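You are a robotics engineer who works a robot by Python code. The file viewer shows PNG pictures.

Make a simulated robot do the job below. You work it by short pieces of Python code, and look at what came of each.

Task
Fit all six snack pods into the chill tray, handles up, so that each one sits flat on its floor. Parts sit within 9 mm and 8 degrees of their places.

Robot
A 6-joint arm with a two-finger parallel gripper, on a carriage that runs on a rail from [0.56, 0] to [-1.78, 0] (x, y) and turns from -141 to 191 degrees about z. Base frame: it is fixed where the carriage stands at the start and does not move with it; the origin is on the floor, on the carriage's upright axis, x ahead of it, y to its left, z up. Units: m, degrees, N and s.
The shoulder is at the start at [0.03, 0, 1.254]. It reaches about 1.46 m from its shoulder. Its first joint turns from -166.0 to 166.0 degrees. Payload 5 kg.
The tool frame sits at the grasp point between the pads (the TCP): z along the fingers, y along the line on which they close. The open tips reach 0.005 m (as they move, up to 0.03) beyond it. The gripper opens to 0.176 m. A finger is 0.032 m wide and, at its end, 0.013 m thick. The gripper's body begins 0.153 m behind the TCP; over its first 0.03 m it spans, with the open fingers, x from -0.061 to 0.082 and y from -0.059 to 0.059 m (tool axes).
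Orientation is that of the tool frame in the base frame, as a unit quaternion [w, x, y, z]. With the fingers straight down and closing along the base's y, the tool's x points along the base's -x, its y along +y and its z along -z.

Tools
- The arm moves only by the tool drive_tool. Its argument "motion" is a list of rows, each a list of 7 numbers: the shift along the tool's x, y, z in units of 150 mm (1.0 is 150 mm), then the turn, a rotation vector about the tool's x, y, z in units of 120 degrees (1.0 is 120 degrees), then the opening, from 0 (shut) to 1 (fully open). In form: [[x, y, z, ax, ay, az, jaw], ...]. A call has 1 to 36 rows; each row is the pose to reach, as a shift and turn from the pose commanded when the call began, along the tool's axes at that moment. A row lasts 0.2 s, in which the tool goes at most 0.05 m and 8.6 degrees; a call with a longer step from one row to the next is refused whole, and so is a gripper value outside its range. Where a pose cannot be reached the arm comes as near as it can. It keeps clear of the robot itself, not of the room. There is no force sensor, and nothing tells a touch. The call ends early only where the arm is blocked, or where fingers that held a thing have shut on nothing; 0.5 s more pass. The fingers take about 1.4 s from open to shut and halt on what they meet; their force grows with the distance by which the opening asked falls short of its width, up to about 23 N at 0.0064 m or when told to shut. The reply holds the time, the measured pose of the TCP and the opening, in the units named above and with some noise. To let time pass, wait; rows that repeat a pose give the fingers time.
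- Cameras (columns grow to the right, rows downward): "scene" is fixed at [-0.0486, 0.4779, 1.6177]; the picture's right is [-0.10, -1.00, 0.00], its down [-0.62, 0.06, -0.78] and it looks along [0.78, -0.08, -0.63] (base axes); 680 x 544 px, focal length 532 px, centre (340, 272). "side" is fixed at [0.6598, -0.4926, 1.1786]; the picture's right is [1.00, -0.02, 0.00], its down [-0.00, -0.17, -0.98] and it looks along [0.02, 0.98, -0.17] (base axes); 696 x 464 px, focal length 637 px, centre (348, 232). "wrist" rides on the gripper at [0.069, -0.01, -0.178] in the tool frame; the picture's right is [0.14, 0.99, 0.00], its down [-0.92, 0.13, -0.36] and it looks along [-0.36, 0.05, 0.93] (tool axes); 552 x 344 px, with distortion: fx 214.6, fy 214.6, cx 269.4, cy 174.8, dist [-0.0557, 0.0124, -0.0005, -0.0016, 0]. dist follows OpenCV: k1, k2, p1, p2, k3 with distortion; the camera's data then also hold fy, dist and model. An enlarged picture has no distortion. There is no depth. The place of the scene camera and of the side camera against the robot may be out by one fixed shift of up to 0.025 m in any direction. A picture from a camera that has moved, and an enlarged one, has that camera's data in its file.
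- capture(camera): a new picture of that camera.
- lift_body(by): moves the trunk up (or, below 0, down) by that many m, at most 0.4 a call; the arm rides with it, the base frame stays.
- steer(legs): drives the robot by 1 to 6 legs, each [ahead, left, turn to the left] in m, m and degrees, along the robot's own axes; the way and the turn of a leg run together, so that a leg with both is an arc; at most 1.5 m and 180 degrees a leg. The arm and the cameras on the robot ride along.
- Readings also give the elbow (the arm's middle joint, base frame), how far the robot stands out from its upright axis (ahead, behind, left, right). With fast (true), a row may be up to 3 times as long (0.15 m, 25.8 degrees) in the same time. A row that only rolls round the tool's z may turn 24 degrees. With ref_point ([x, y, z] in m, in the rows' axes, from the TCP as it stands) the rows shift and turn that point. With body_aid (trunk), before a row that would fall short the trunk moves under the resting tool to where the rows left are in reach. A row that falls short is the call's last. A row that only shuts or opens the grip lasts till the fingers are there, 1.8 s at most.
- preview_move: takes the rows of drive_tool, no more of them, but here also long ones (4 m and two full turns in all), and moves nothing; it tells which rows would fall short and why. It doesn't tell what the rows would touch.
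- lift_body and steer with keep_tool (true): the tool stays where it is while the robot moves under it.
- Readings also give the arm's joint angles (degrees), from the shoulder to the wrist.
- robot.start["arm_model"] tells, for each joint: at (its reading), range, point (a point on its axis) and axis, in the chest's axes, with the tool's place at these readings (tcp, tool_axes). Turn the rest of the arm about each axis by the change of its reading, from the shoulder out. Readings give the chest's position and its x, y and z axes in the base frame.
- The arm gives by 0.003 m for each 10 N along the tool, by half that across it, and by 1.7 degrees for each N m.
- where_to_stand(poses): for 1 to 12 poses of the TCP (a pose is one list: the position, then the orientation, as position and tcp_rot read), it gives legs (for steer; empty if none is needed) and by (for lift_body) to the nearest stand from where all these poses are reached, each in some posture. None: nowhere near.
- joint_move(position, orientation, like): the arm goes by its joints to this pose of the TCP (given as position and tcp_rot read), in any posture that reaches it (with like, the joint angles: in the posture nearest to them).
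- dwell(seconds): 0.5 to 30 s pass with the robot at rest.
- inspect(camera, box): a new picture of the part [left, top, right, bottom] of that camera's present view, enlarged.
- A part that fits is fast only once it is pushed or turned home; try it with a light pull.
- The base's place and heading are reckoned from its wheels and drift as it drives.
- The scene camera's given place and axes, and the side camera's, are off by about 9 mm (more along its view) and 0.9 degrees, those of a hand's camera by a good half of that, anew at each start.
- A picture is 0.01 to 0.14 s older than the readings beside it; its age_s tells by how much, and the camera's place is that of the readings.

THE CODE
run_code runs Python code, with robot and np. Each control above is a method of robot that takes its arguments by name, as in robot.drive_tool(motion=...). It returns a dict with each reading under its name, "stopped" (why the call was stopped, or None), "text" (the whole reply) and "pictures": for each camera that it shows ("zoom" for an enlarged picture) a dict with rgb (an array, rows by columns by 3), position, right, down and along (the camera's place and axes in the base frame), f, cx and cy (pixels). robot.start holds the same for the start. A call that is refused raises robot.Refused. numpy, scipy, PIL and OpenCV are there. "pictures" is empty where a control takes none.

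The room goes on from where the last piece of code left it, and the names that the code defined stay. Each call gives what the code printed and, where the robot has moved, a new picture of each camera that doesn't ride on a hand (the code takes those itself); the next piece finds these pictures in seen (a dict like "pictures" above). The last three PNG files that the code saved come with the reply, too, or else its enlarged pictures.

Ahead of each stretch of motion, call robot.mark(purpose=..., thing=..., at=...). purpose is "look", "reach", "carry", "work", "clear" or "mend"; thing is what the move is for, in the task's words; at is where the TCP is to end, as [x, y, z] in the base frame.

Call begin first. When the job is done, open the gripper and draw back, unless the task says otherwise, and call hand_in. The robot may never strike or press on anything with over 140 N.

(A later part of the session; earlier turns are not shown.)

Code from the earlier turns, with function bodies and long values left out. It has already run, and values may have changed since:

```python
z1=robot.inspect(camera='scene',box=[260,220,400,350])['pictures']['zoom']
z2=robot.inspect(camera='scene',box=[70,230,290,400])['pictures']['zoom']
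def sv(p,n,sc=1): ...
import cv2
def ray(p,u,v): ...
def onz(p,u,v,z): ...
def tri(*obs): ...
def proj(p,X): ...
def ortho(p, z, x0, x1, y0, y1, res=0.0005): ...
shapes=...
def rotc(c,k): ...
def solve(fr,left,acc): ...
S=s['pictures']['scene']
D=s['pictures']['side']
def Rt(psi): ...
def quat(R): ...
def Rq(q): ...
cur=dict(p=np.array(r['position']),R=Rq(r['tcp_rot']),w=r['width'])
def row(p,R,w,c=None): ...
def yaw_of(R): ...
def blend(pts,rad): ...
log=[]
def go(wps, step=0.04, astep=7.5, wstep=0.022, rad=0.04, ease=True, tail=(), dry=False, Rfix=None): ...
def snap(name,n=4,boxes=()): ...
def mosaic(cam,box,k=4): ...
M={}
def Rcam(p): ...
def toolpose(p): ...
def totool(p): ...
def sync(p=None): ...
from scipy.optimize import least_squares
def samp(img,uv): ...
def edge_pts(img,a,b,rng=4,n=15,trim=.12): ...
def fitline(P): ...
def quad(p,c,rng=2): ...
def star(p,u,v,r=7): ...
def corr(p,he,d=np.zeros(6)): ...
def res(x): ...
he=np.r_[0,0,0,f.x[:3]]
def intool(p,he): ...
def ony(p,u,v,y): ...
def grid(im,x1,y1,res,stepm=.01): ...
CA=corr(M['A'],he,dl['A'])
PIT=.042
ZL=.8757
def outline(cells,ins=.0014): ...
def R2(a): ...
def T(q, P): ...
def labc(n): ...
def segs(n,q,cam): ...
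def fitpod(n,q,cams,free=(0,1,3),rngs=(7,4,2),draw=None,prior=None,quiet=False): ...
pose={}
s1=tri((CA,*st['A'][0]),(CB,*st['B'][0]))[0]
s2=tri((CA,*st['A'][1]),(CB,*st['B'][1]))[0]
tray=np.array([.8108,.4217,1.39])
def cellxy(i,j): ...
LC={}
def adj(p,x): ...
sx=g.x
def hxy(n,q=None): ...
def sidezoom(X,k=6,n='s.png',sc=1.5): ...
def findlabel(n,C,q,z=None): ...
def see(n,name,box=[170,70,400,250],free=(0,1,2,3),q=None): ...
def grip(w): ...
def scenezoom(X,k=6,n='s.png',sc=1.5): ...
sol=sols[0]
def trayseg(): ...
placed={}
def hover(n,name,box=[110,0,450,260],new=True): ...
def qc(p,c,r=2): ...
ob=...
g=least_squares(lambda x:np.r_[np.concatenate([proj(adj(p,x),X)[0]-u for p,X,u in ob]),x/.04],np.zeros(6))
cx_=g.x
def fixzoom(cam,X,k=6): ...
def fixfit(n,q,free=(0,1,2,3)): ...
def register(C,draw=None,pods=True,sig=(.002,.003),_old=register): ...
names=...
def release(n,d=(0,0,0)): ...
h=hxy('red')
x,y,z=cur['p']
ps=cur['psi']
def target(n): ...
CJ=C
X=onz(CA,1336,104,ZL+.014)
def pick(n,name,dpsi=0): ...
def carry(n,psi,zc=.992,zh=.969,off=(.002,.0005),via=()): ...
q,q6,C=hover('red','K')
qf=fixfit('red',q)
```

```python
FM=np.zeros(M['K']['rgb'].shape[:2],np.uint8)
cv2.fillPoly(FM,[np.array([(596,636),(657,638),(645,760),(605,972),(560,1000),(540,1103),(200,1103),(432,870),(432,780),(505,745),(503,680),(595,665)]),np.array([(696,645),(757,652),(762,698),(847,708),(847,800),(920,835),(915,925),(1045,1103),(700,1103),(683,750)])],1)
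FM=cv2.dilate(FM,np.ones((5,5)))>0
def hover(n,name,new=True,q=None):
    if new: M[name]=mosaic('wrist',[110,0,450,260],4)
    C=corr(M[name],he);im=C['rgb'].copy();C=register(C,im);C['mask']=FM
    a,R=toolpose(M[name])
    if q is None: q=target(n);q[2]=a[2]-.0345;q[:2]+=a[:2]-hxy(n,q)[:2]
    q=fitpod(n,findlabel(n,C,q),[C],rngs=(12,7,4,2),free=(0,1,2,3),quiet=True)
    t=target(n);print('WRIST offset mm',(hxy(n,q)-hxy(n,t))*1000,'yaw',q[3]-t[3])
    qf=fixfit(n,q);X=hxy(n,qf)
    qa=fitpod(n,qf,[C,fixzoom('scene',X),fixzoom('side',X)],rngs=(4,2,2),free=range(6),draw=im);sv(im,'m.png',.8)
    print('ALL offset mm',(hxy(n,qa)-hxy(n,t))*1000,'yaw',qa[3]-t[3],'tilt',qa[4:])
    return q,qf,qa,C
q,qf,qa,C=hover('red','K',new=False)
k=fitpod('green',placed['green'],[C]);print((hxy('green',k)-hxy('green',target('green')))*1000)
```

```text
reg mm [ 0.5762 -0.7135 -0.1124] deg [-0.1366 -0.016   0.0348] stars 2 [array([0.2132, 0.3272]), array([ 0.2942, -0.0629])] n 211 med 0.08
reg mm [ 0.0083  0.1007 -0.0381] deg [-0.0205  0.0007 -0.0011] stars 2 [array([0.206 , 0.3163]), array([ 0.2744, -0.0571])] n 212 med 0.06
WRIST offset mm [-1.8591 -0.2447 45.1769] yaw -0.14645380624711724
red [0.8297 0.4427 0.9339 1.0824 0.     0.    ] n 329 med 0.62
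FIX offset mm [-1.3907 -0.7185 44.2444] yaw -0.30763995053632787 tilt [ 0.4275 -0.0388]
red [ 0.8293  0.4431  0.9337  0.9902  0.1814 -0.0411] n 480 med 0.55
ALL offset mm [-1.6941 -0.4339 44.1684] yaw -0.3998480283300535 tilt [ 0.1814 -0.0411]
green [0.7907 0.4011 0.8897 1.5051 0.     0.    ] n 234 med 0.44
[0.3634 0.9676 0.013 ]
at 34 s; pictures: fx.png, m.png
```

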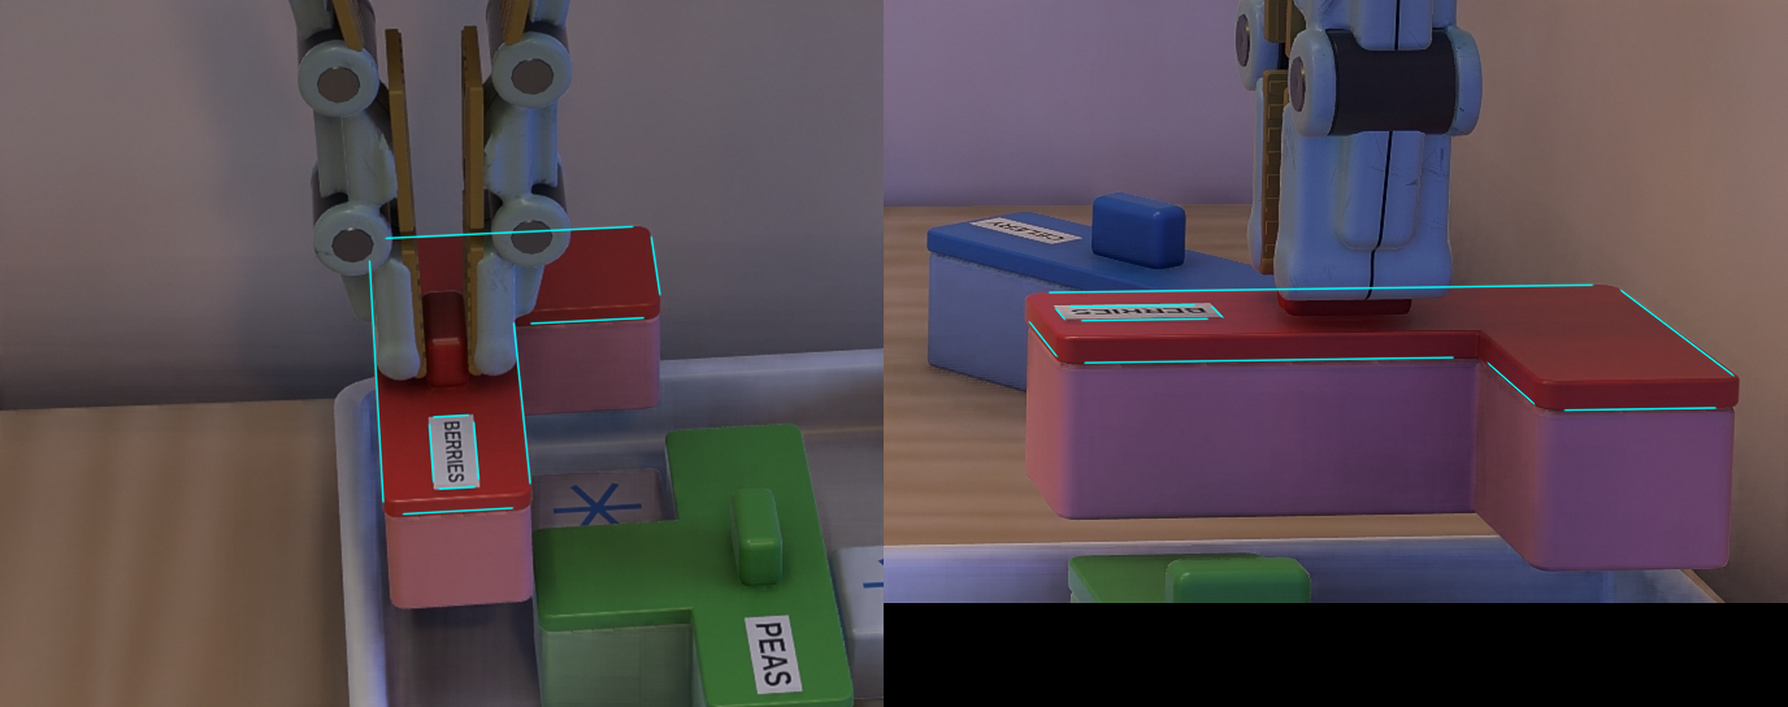

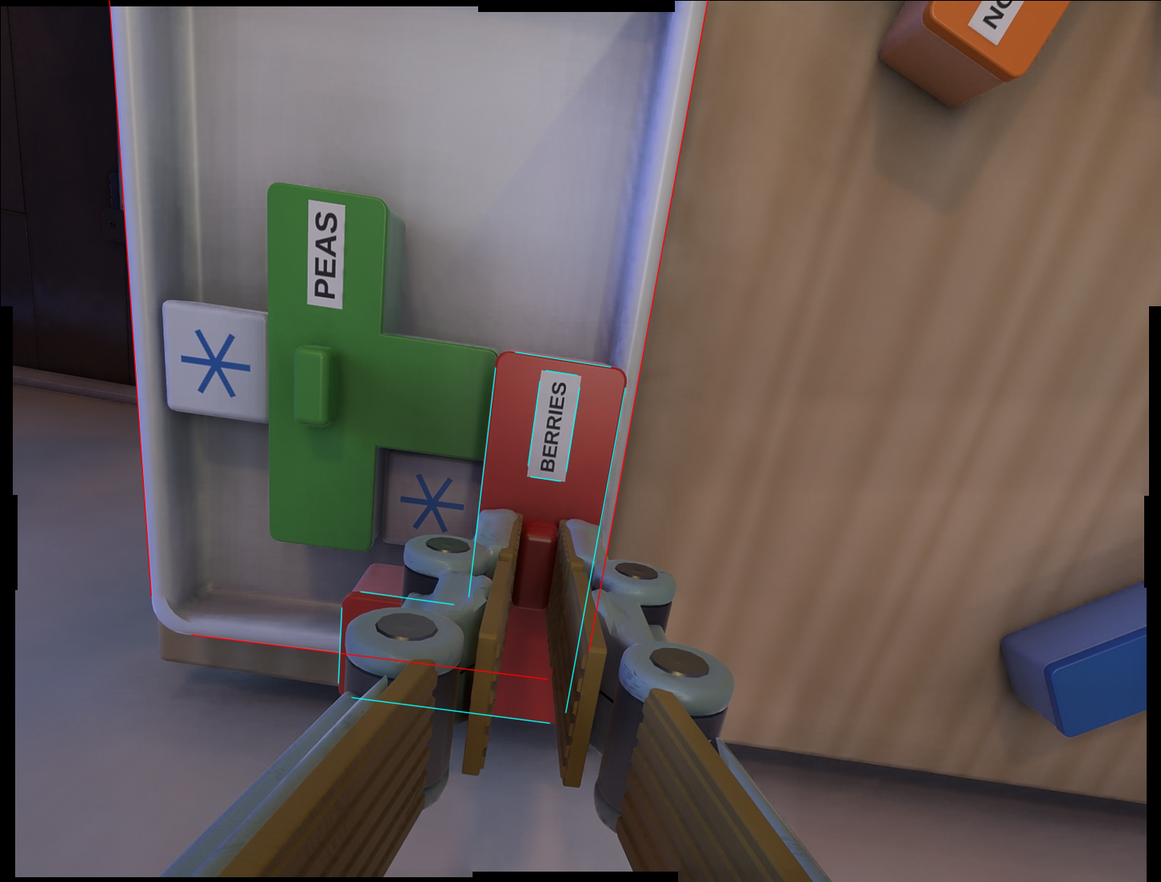

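```python
def lower(dx,dy,dpsi,dz,first=.004,step=.003,end=(0,0)):
    x,y,z=cur['p'];ps=cur['psi']+dpsi;x+=dx/1000;y+=dy/1000
    o=go([(x,y,z-first,ps,0),(x+end[0]/1000,y+end[1]/1000,z-dz/1000,ps,0)],step=step,rad=.001,ease=False);sync();return o
lower(1.7,1.0,.3,15)
q,qf,qa,C=hover('red','L')
```

```text
6 rows; t 35.6 stopped None pos [0.8757, 0.487, 0.9533] err mm [-0.2532 -0.7097 -0.7   ] rot err [0.2291 0.0036 0.1479] w 0.0121 [-40.0, 45.2, 0.0, 106.6, 0.2, 28.1, 38.1]
fk [0.8761 0.4872 0.9525] err mm [ 0.1741 -0.4808 -1.5021] rot [ 0.0982 -0.0898  0.2293]
reg mm [-0.8682  1.085  -0.3772] deg [-0.1349 -0.0091 -0.049 ] stars 2 [array([0.3702, 0.1472]), array([ 0.6212, -0.0577])] n 215 med 0.11
reg mm [-0.0018  0.1953 -0.0796] deg [-0.041  -0.0028 -0.0041] stars 2 [array([0.3361, 0.1311]), array([ 0.5651, -0.0468])] n 215 med 0.09
WRIST offset mm [ 1.1117  0.5982 28.8826] yaw 0.2980401588928949
red [0.8332 0.4432 0.9177 1.5957 0.     0.    ] n 326 med 0.69
FIX offset mm [ 1.8012  0.104  28.0458] yaw 0.2056635695744382 tilt [ 0.1809 -0.0221]
red [ 0.8326  0.4436  0.9175  1.4651  0.1226 -0.0375] n 480 med 0.61
ALL offset mm [ 1.2497  0.4532 27.9616] yaw 0.07505600845560734 tilt [ 0.1226 -0.0375]
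at 36 s; pictures: scene, side, fx.png, m.png
```

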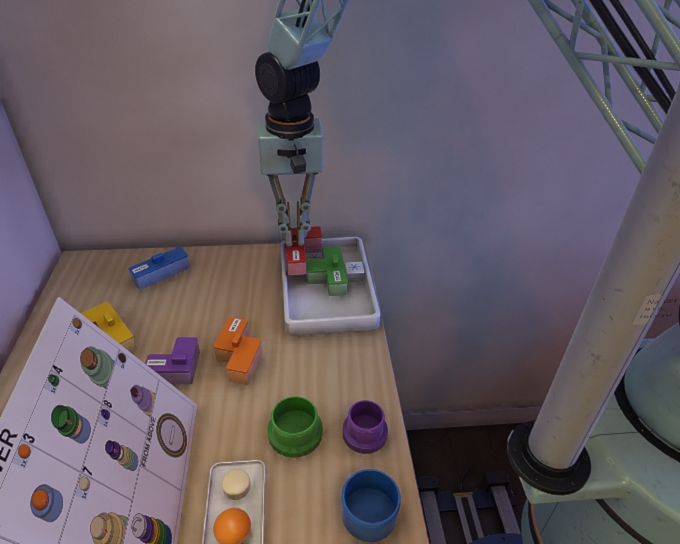

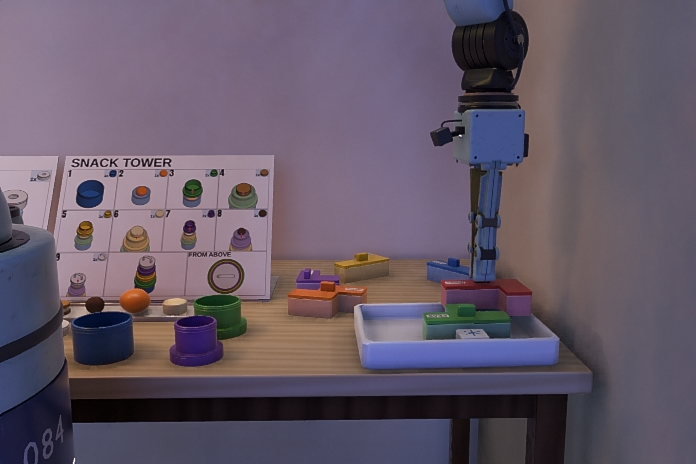

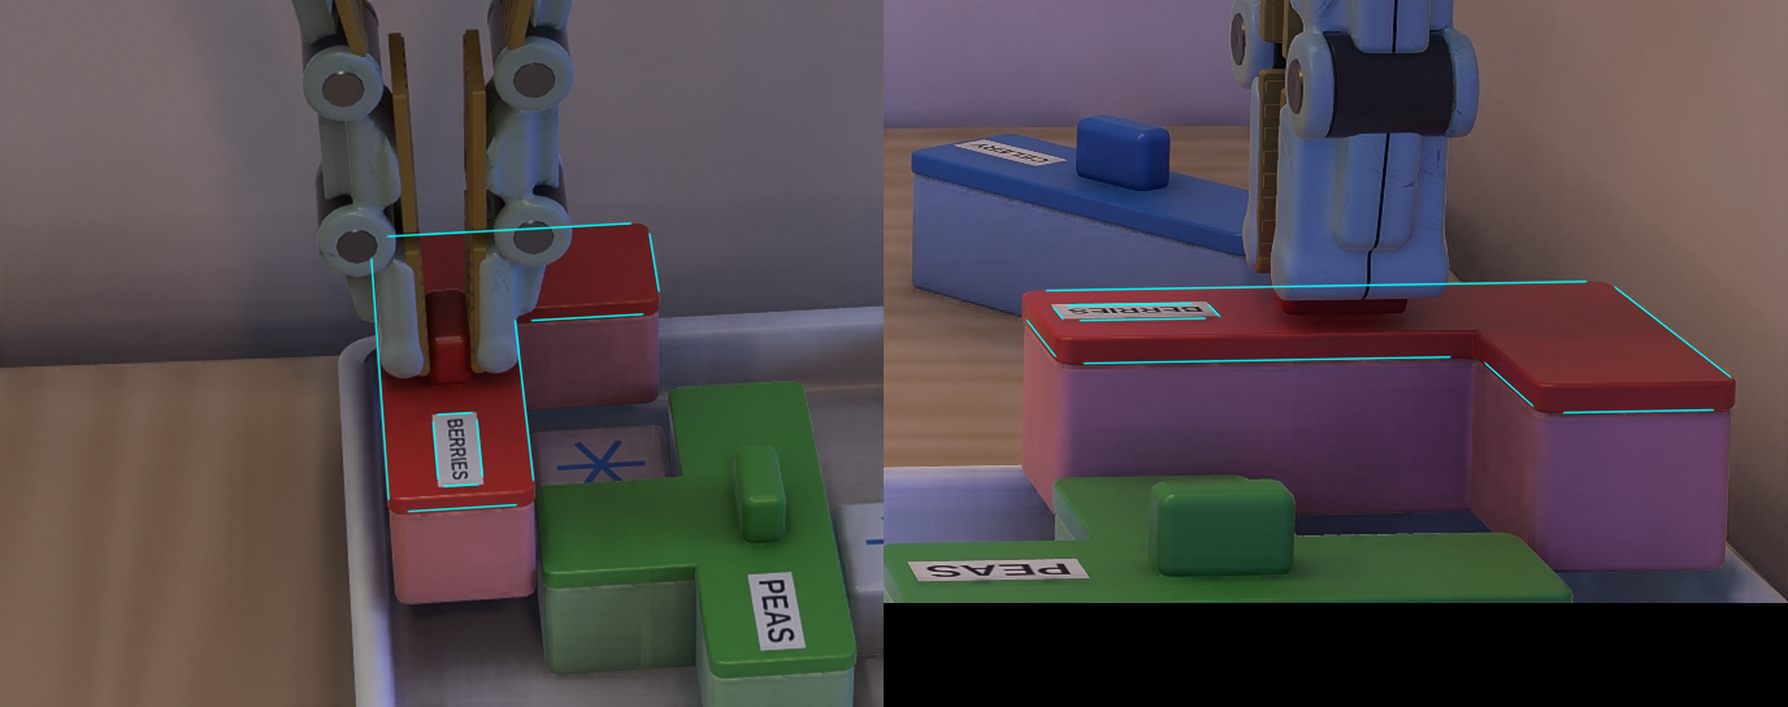

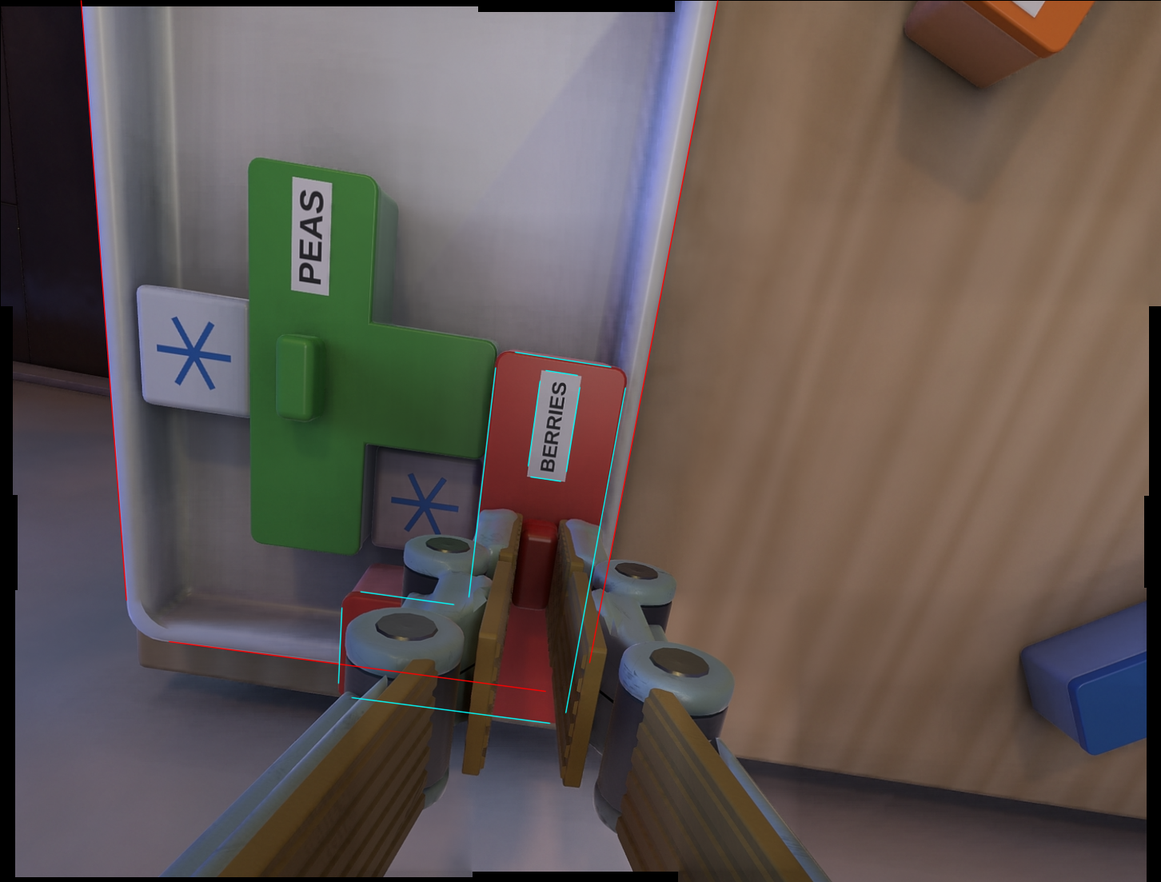

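```python
lower(-.9,0,0,28.5,first=.003)
q,qf,qa,C=hover('red','N')
```

```text
10 rows; t 37.9 stopped None pos [0.8755, 0.487, 0.9262] err mm [ 0.4468 -0.7097  0.7   ] rot err [0.2291 0.0036 0.1479] w 0.0121 [-40.0, 47.2, 0.0, 106.9, 0.3, 25.8, 38.0]
fk [0.8747 0.4871 0.9247] err mm [-0.343  -0.6529 -0.7972] rot [ 0.1176 -0.0068  0.0345]
reg mm [-0.3657  0.0912 -0.7842] deg [-0.1462 -0.1289  0.127 ] stars 2 [array([ 0.3118, -0.8691]), array([1.0621, 0.5858])] n 239 med 0.18
reg mm [-0.0577  0.1021 -0.0391] deg [-0.0222 -0.0113  0.0074] stars 2 [array([ 0.2659, -0.887 ]), array([0.9624, 0.6167])] n 239 med 0.16
WRIST offset mm [ 0.4966 -0.1365  3.1094] yaw 0.708944149839519
red [0.8259 0.4425 0.8943 1.8403 0.     0.    ] n 249 med 0.34
FIX offset mm [-5.7642 -0.4002  4.5671] yaw 0.4503357330276978 tilt [ 0.5032 -0.8789]
red [ 0.8254  0.4423  0.8933  2.0603  0.7613 -1.1625] n 388 med 0.57
ALL offset mm [-6.4542 -0.431   5.0008] yaw 0.6703064017480351 tilt [ 0.7613 -1.1625]
at 38 s; pictures: scene, side, fx.png, m.png
```

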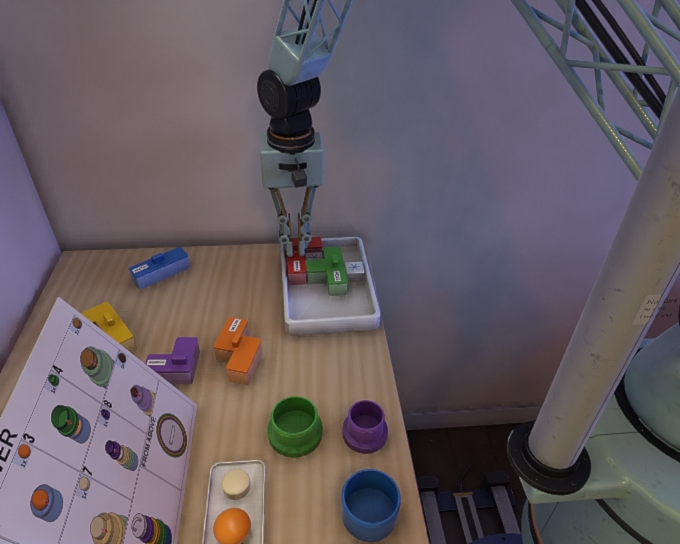

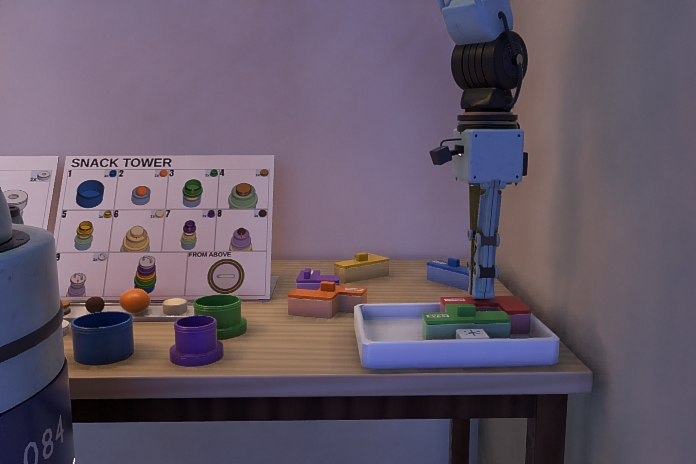

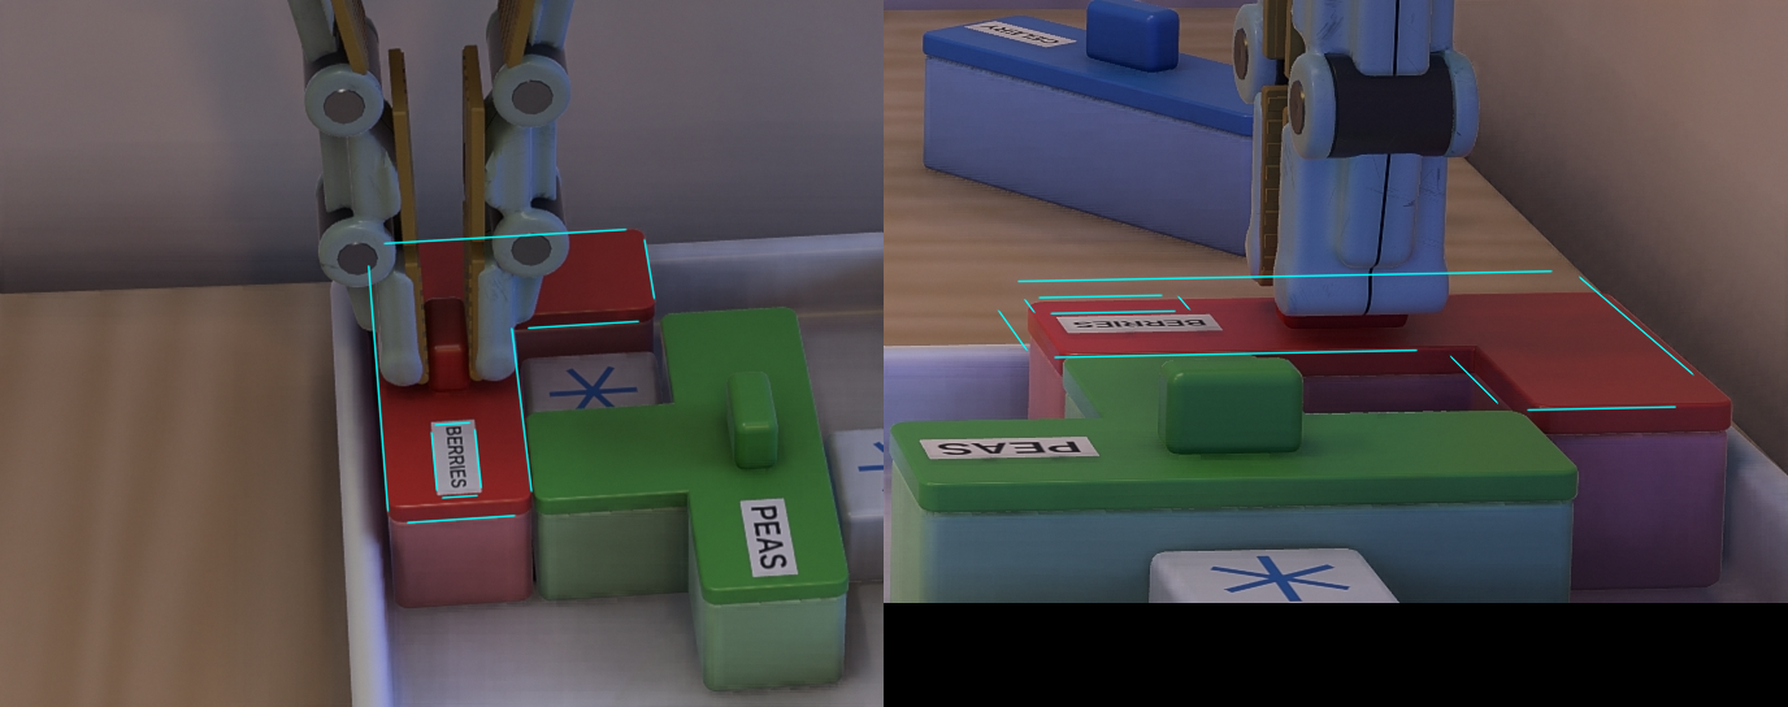

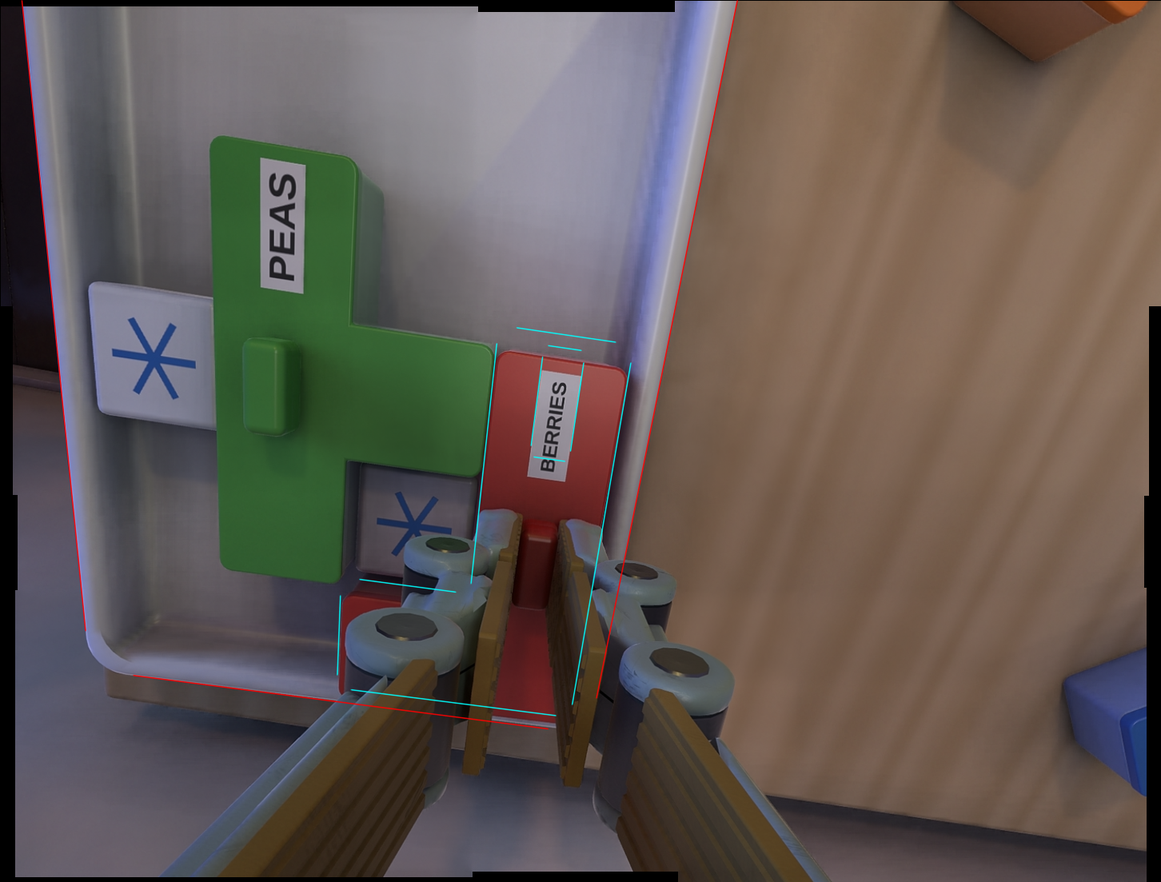

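```python
def hover(n,name,new=True,q=None):
    if new: M[name]=mosaic('wrist',[110,0,450,260],4)
    C=corr(M[name],he);im=C['rgb'].copy();C=register(C,im);C['mask']=FM
    a,R=toolpose(M[name])
    if q is None: q=target(n);q[2]=cur['p'][2]-.0355;q[:2]+=a[:2]-hxy(n,q)[:2]
    q=fitpod(n,findlabel(n,C,q),[C],rngs=(6,4,2),free=(0,1,3),quiet=True)
    t=target(n);print('WRIST offset mm',(hxy(n,q)-hxy(n,t))*1000,'yaw',q[3]-t[3])
    qf=fixfit(n,q);X=hxy(n,qf)
    qa=fitpod(n,qf,[C,fixzoom('scene',X),fixzoom('side',X)],rngs=(4,2,2),free=range(6),draw=im);sv(im,'m.png',.8)
    print('ALL offset mm',(hxy(n,qa)-hxy(n,t))*1000,'yaw',qa[3]-t[3],'tilt',qa[4:])
    return q,qf,qa,C
q,qf,qa,C=hover('red','N',new=False)
Sc,Dc=adj(S,cx_),adj(D,sx)
print('card top',tri((Sc,58,297),(Dc,274,155)),'bottom',tri((Sc,197,403),(Dc,271,299)))
Dn=adj(seen['side'],sx)
print('hand extents',[ony(Dn,u,v,y)-cur['p'] for u,v,y in[(429,153,.47),(436,165,.47),(528,160,.46),(465,183,.43),(524,183,.43),(451,60,.49),(519,60,.48)]])
print('wall',onz(Sc,420,428,0),onz(Sc,670,416,0),'table end',onz(Sc,62,251,.838),onz(Sc,270,244,.838))
print({n:hxy(n) for n in pose},{n:pose[n][3] for n in pose},hxy('purple',target('purple')))
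print('room corner',tri((Sc,55,240),(Dc,485,258)))
```

```text
reg mm [-0.3657  0.0912 -0.7842] deg [-0.1462 -0.1289  0.127 ] stars 2 [array([ 0.3118, -0.8691]), array([1.0621, 0.5858])] n 239 med 0.18
reg mm [-0.0577  0.1021 -0.0391] deg [-0.0222 -0.0113  0.0074] stars 2 [array([ 0.2659, -0.887 ]), array([0.9624, 0.6167])] n 239 med 0.16
WRIST offset mm [ 0.5666 -0.4082  0.3   ] yaw 0.18889249936859054
red [0.8319 0.4424 0.89   1.0613 0.     0.    ] n 304 med 0.55
FIX offset mm [ 0.8435 -1.0376  0.2645] yaw -0.3286904051065347 tilt [ 0.2471 -0.0695]
red [0.832  0.4426 0.8899 1.4991 0.1692 0.2262] n 460 med 0.42
ALL offset mm [ 0.6316 -0.5009  0.1611] yaw 0.10907523627511484 tilt [0.1692 0.2262]
card top (array([0.5209, 0.8179, 1.1028]), [np.float64(0.00013871283181380057), np.float64(0.0001387128318133287)]) bottom (array([0.523 , 0.6671, 0.8432]), [np.float64(0.00039292578937992213), np.float64(0.000392925789379711)])
hand extents [array([-0.0908, -0.0177,  0.197 ]), array([-0.0799, -0.0177,  0.179 ]), array([ 0.0563, -0.0277,  0.1865]), array([-0.0437, -0.0577,  0.1555]), array([ 0.0427, -0.0577,  0.155 ]), array([-0.0573,  0.0023,  0.3342]), array([ 0.0423, -0.0077,  0.3332])]
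wall [0.9983 0.0765 0.    ] [ 0.9755 -0.8404  0.    ] table end [0.9889 1.0312 0.838 ] [0.9839 0.546  0.838 ]
{'green': array([0.8287, 0.5906, 0.8762]), 'red': array([0.7344, 0.7383, 0.8752]), 'orange': array([0.6286, 0.6016, 0.8757]), 'blue': array([0.8871, 0.7858, 0.8757]), 'purple': array([0.5899, 0.6995, 0.8757]), 'yellow': array([0.702 , 0.8455, 0.8757])} {'green': np.float64(-2.5747934947008875), 'red': np.float64(-0.14063996209028623), 'orange': np.float64(-17.810267355621296), 'blue': np.float64(-55.10409822169658), 'purple': np.float64(-4.0923024422606415), 'yellow': np.float64(34.63119332565222)} [0.9173 0.3613 0.8897]
room corner (array([1.0222, 1.0562, 0.8386]), [np.float64(0.006704771741203743), np.float64(0.006704771741203606)])
at 38 s; pictures: fx.png, m.png
```

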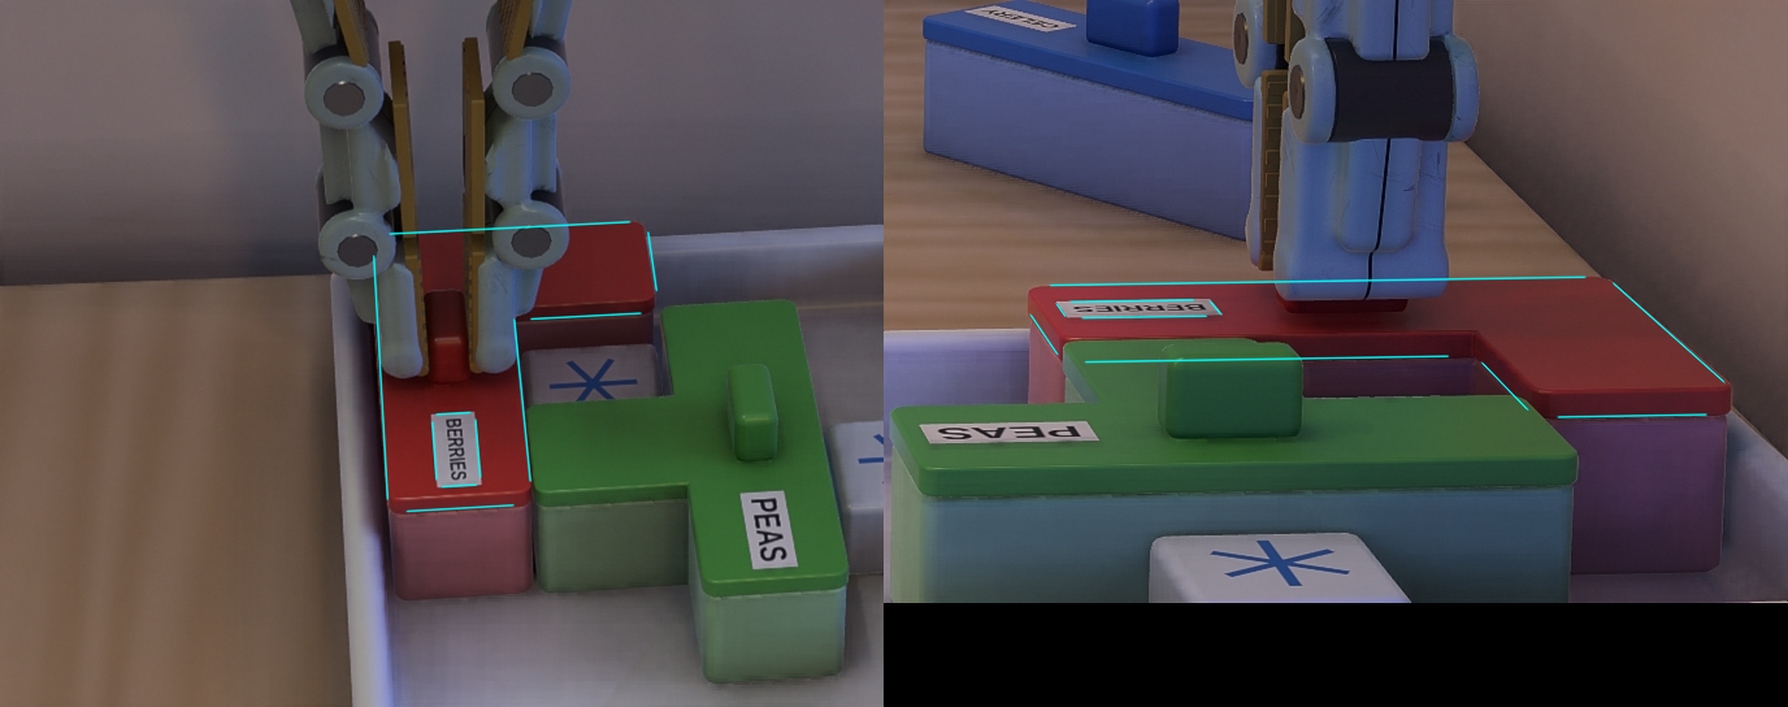

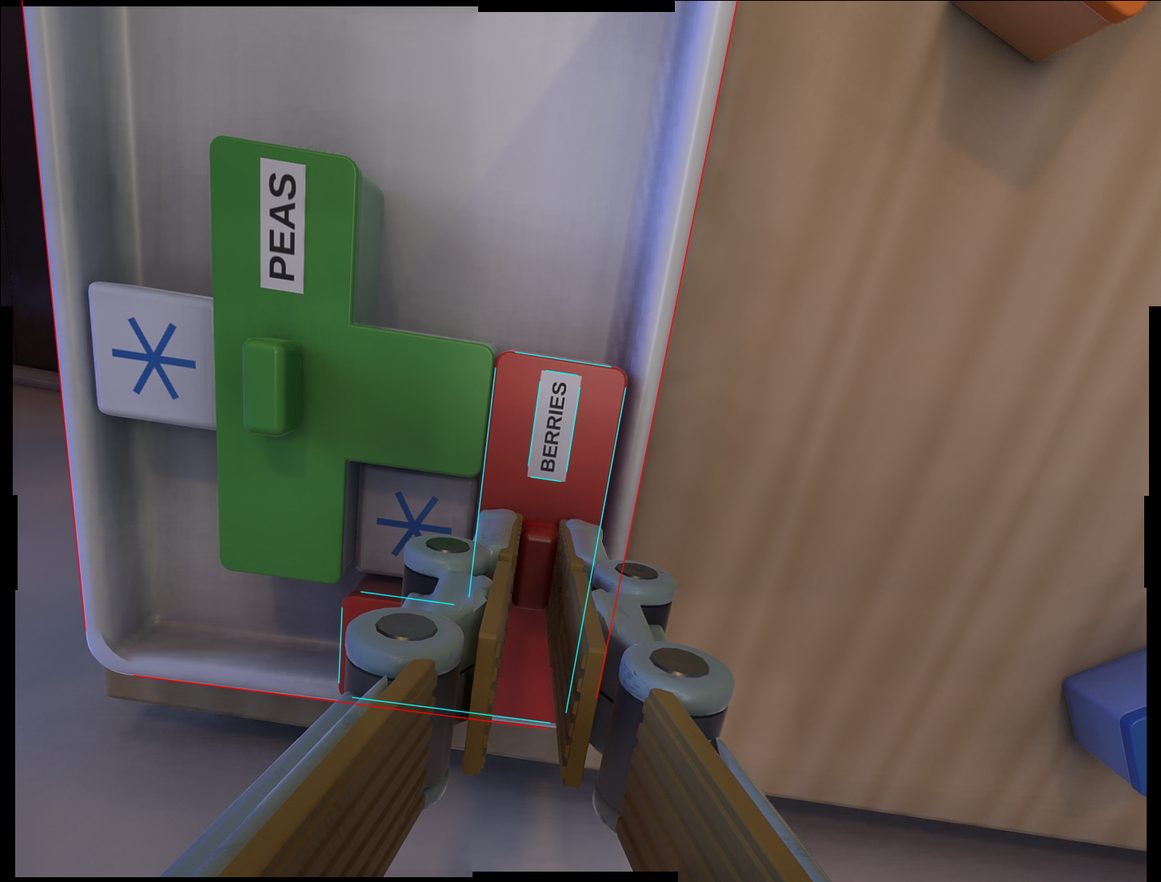

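```python
release('red',(0,.0006,-.0005))
h=hxy('purple');x,y,z=cur['p'];ps=cur['psi'];pp=pose['purple'][3]-90
robot.mark(purpose='reach',thing=names['purple'],at=[h[0],h[1],.911])
o=go([(x,y,.982,ps,.046),(h[0]+.001,h[1],.982,pp,.046),(h[0]+.001,h[1],.94,pp,.046)],step=.03,astep=8.2,rad=.03)
sync()
placed['red']=fixfit('red',qa*[1,1,1,1,0,0])
pose['purple'],C=see('purple','O',box=[110,0,450,260])
zs=sidezoom(h+[0,0,.09],k=2.5)
```

```text
released 38.7 0.0455 None
16 rows; t 42.4 stopped None pos [0.59, 0.7005, 0.9396] err mm [-0.9478  1.0141 -0.4   ] rot err [-0.0116 -0.324  -0.2039] w 0.0452 [-67.3, 46.4, 0.0, 106.2, -0.4, 27.4, 162.0]
fk [0.5907 0.7013 0.9383] err mm [-0.2564  1.7835 -1.7299] rot [-0.0658 -0.234   0.0633]
red [0.8323 0.4433 0.8897 1.4926 0.     0.    ] n 312 med 0.52
FIX offset mm [0.9452 0.1461 0.0237] yaw 0.10258312482180187 tilt [0.2543 0.096 ]
purple [ 0.5885  0.7005  0.8762 -4.1664  0.      0.    ] n 175 med 0.4
handle [0.5885 0.7005 0.8762]
at 42 s; pictures: scene, side, fx.png, m.png, s.png
```

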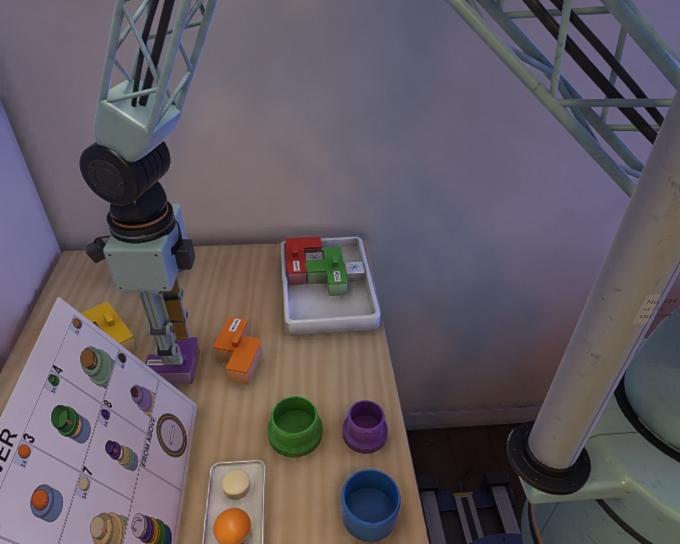

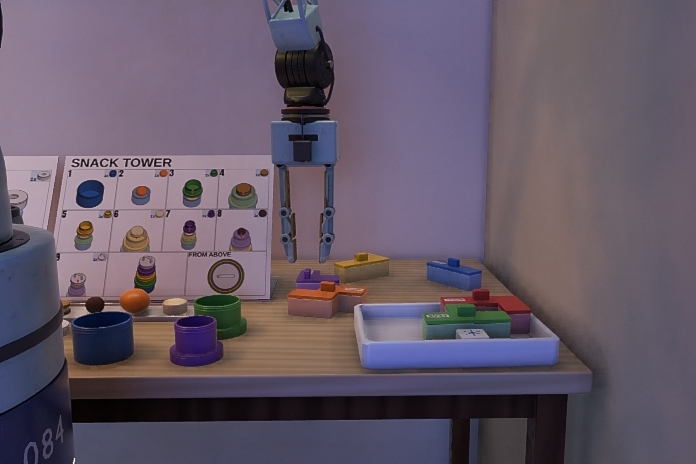

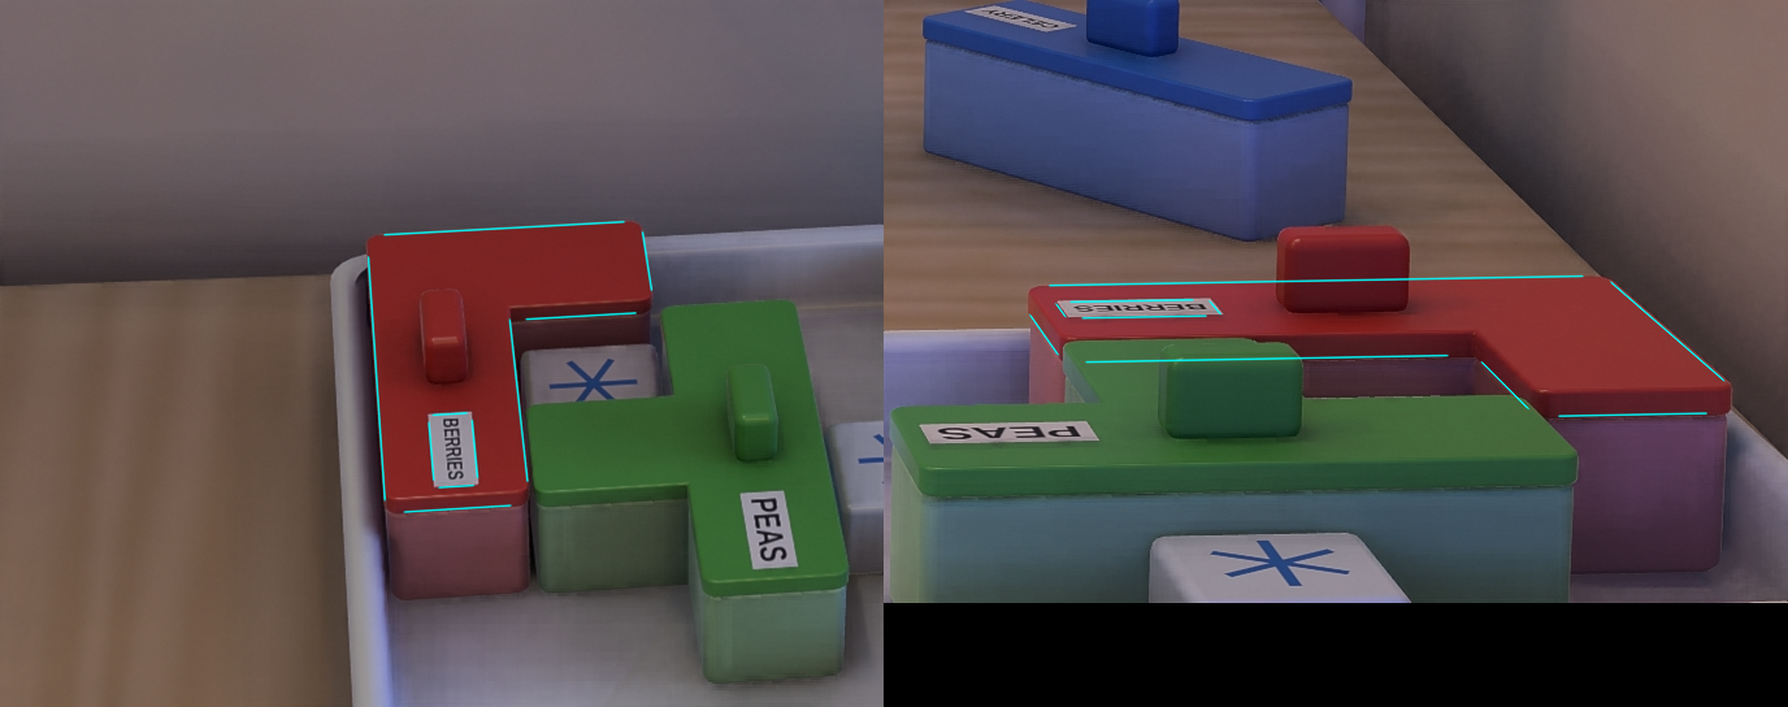

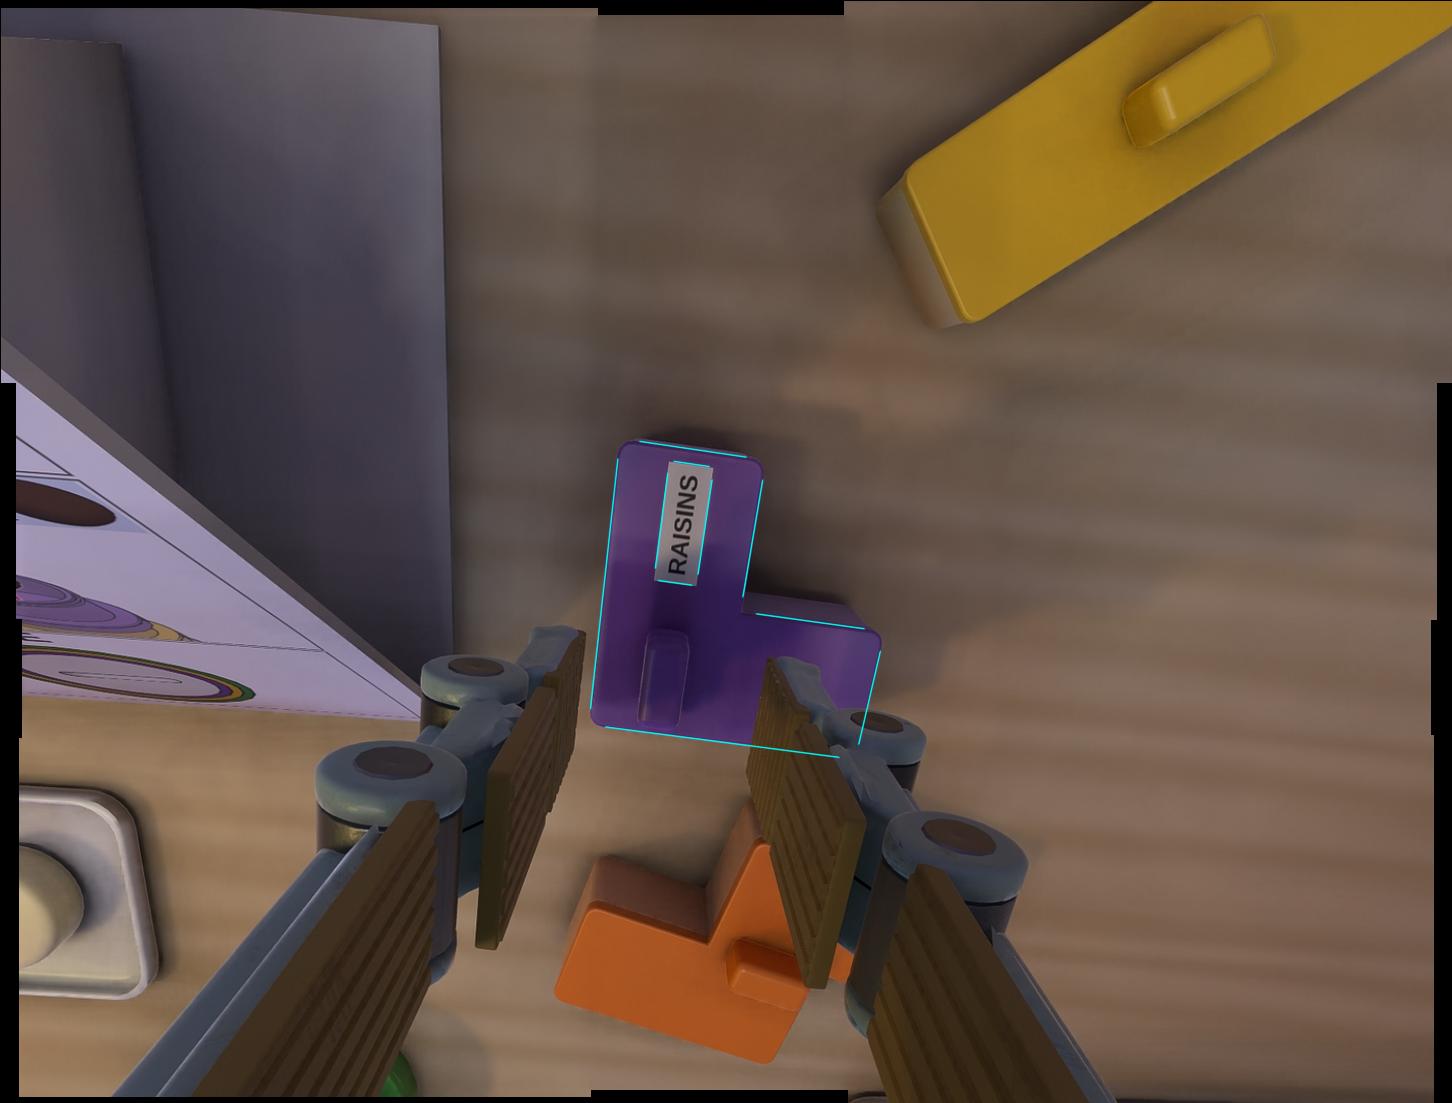

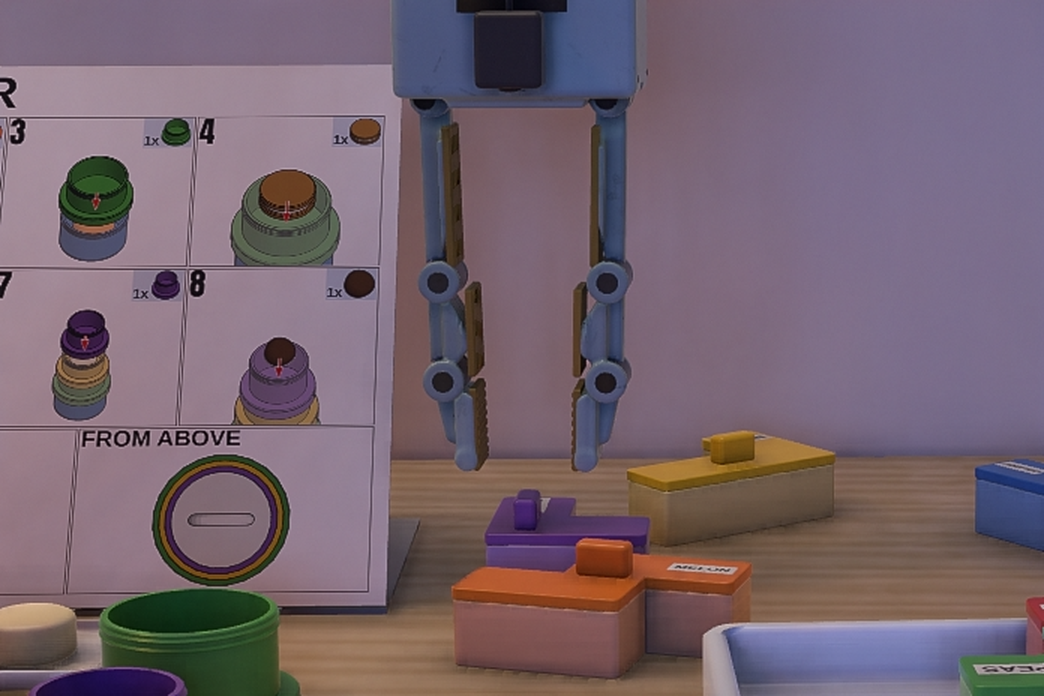

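```python
o1,d1=ray(Sc,28,170);o2,d2=ray(Dc,489,130)
tt=np.linalg.solve(np.c_[d1[:2],-d2[:2]],(o2-o1)[:2]);corner=(o1+d1*tt[0])[:2];print('corner',corner);assert corner[0]>1.0
def pick(n,name,dpsi=0):
    a,R=toolpose(M[name]);h=hxy(n);d=h[:2]-a[:2];p=cur['p'][:2]+d;ps=cur['psi']+((pose[n][3]+dpsi-yaw_of(R)+180)%360-180)
    print('corr',d*1000,ps-cur['psi']);assert np.linalg.norm(d)<.006
    robot.mark(purpose='reach',thing=names[n],at=[p[0],p[1],.911])
    o=go([(p[0],p[1],.911,ps,cur['w'])],step=.0065,tail=(0,));sync()
    assert .008<o['width']<.016
pick('purple','O',-90)
carry('purple',1.7,zc=.995,zh=.967,off=(.0025,.001))
q,qf,qa,C=hover('purple','P')
```

```text
corner [1.016  1.0494]
corr [-2.1791 -0.7283] -0.1373257231870184
7 rows; t 44.5 stopped None pos [0.5883, 0.6982, 0.9097] err mm [-0.4687 -0.5576 -1.3   ] rot err [-0.006  -0.162   0.0954] w 0.0119 [-67.4, 48.5, 0.0, 106.5, -0.3, 24.9, 161.9]
fk [0.5884 0.6995 0.9089] err mm [-0.3711  0.7307 -2.0904] rot [-0.0255 -0.1042  0.1254]
22 rows; t 49.4 stopped None pos [0.9198, 0.3627, 0.9693] err mm [0.0027 0.4344 2.3   ] rot err [-0.1112 -0.2308 -0.0958] w 0.0119 [-30.2, 42.3, 0.0, 111.6, -0.4, 26.0, 29.1]
fk [0.9199 0.3618 0.9688] err mm [ 0.0809 -0.4194  1.7849] rot [-0.0934 -0.1114 -0.0797]
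reg mm [-0.5187 -1.7465 -1.5896] deg [ 0.488  -0.0116  0.0566] stars 2 [array([-0.4474, -0.1182]), array([-0.2167,  0.497 ])] n 234 med 0.17
reg mm [-0.0748 -0.5963 -0.3383] deg [ 0.1242 -0.013  -0.0124] stars 2 [array([-0.3669, -0.1212]), array([-0.0221,  0.553 ])] n 236 med 0.03
WRIST offset mm [-0.3184 -1.1726 41.8   ] yaw -1.0749095997785787
purple [ 0.9182  0.3609  0.9335 90.978   0.      0.    ] n 247 med 0.66
FIX offset mm [ 0.9121 -0.4079 43.7524] yaw -0.4120176096257069 tilt [0.7692 0.0583]
purple [ 0.9174  0.3609  0.9336 91.317   0.7564  0.055 ] n 408 med 0.5
ALL offset mm [ 0.1101 -0.3869 43.8501] yaw -0.07302627712816445 tilt [0.7564 0.055 ]
at 49 s; pictures: scene, side, fx.png, m.png
```

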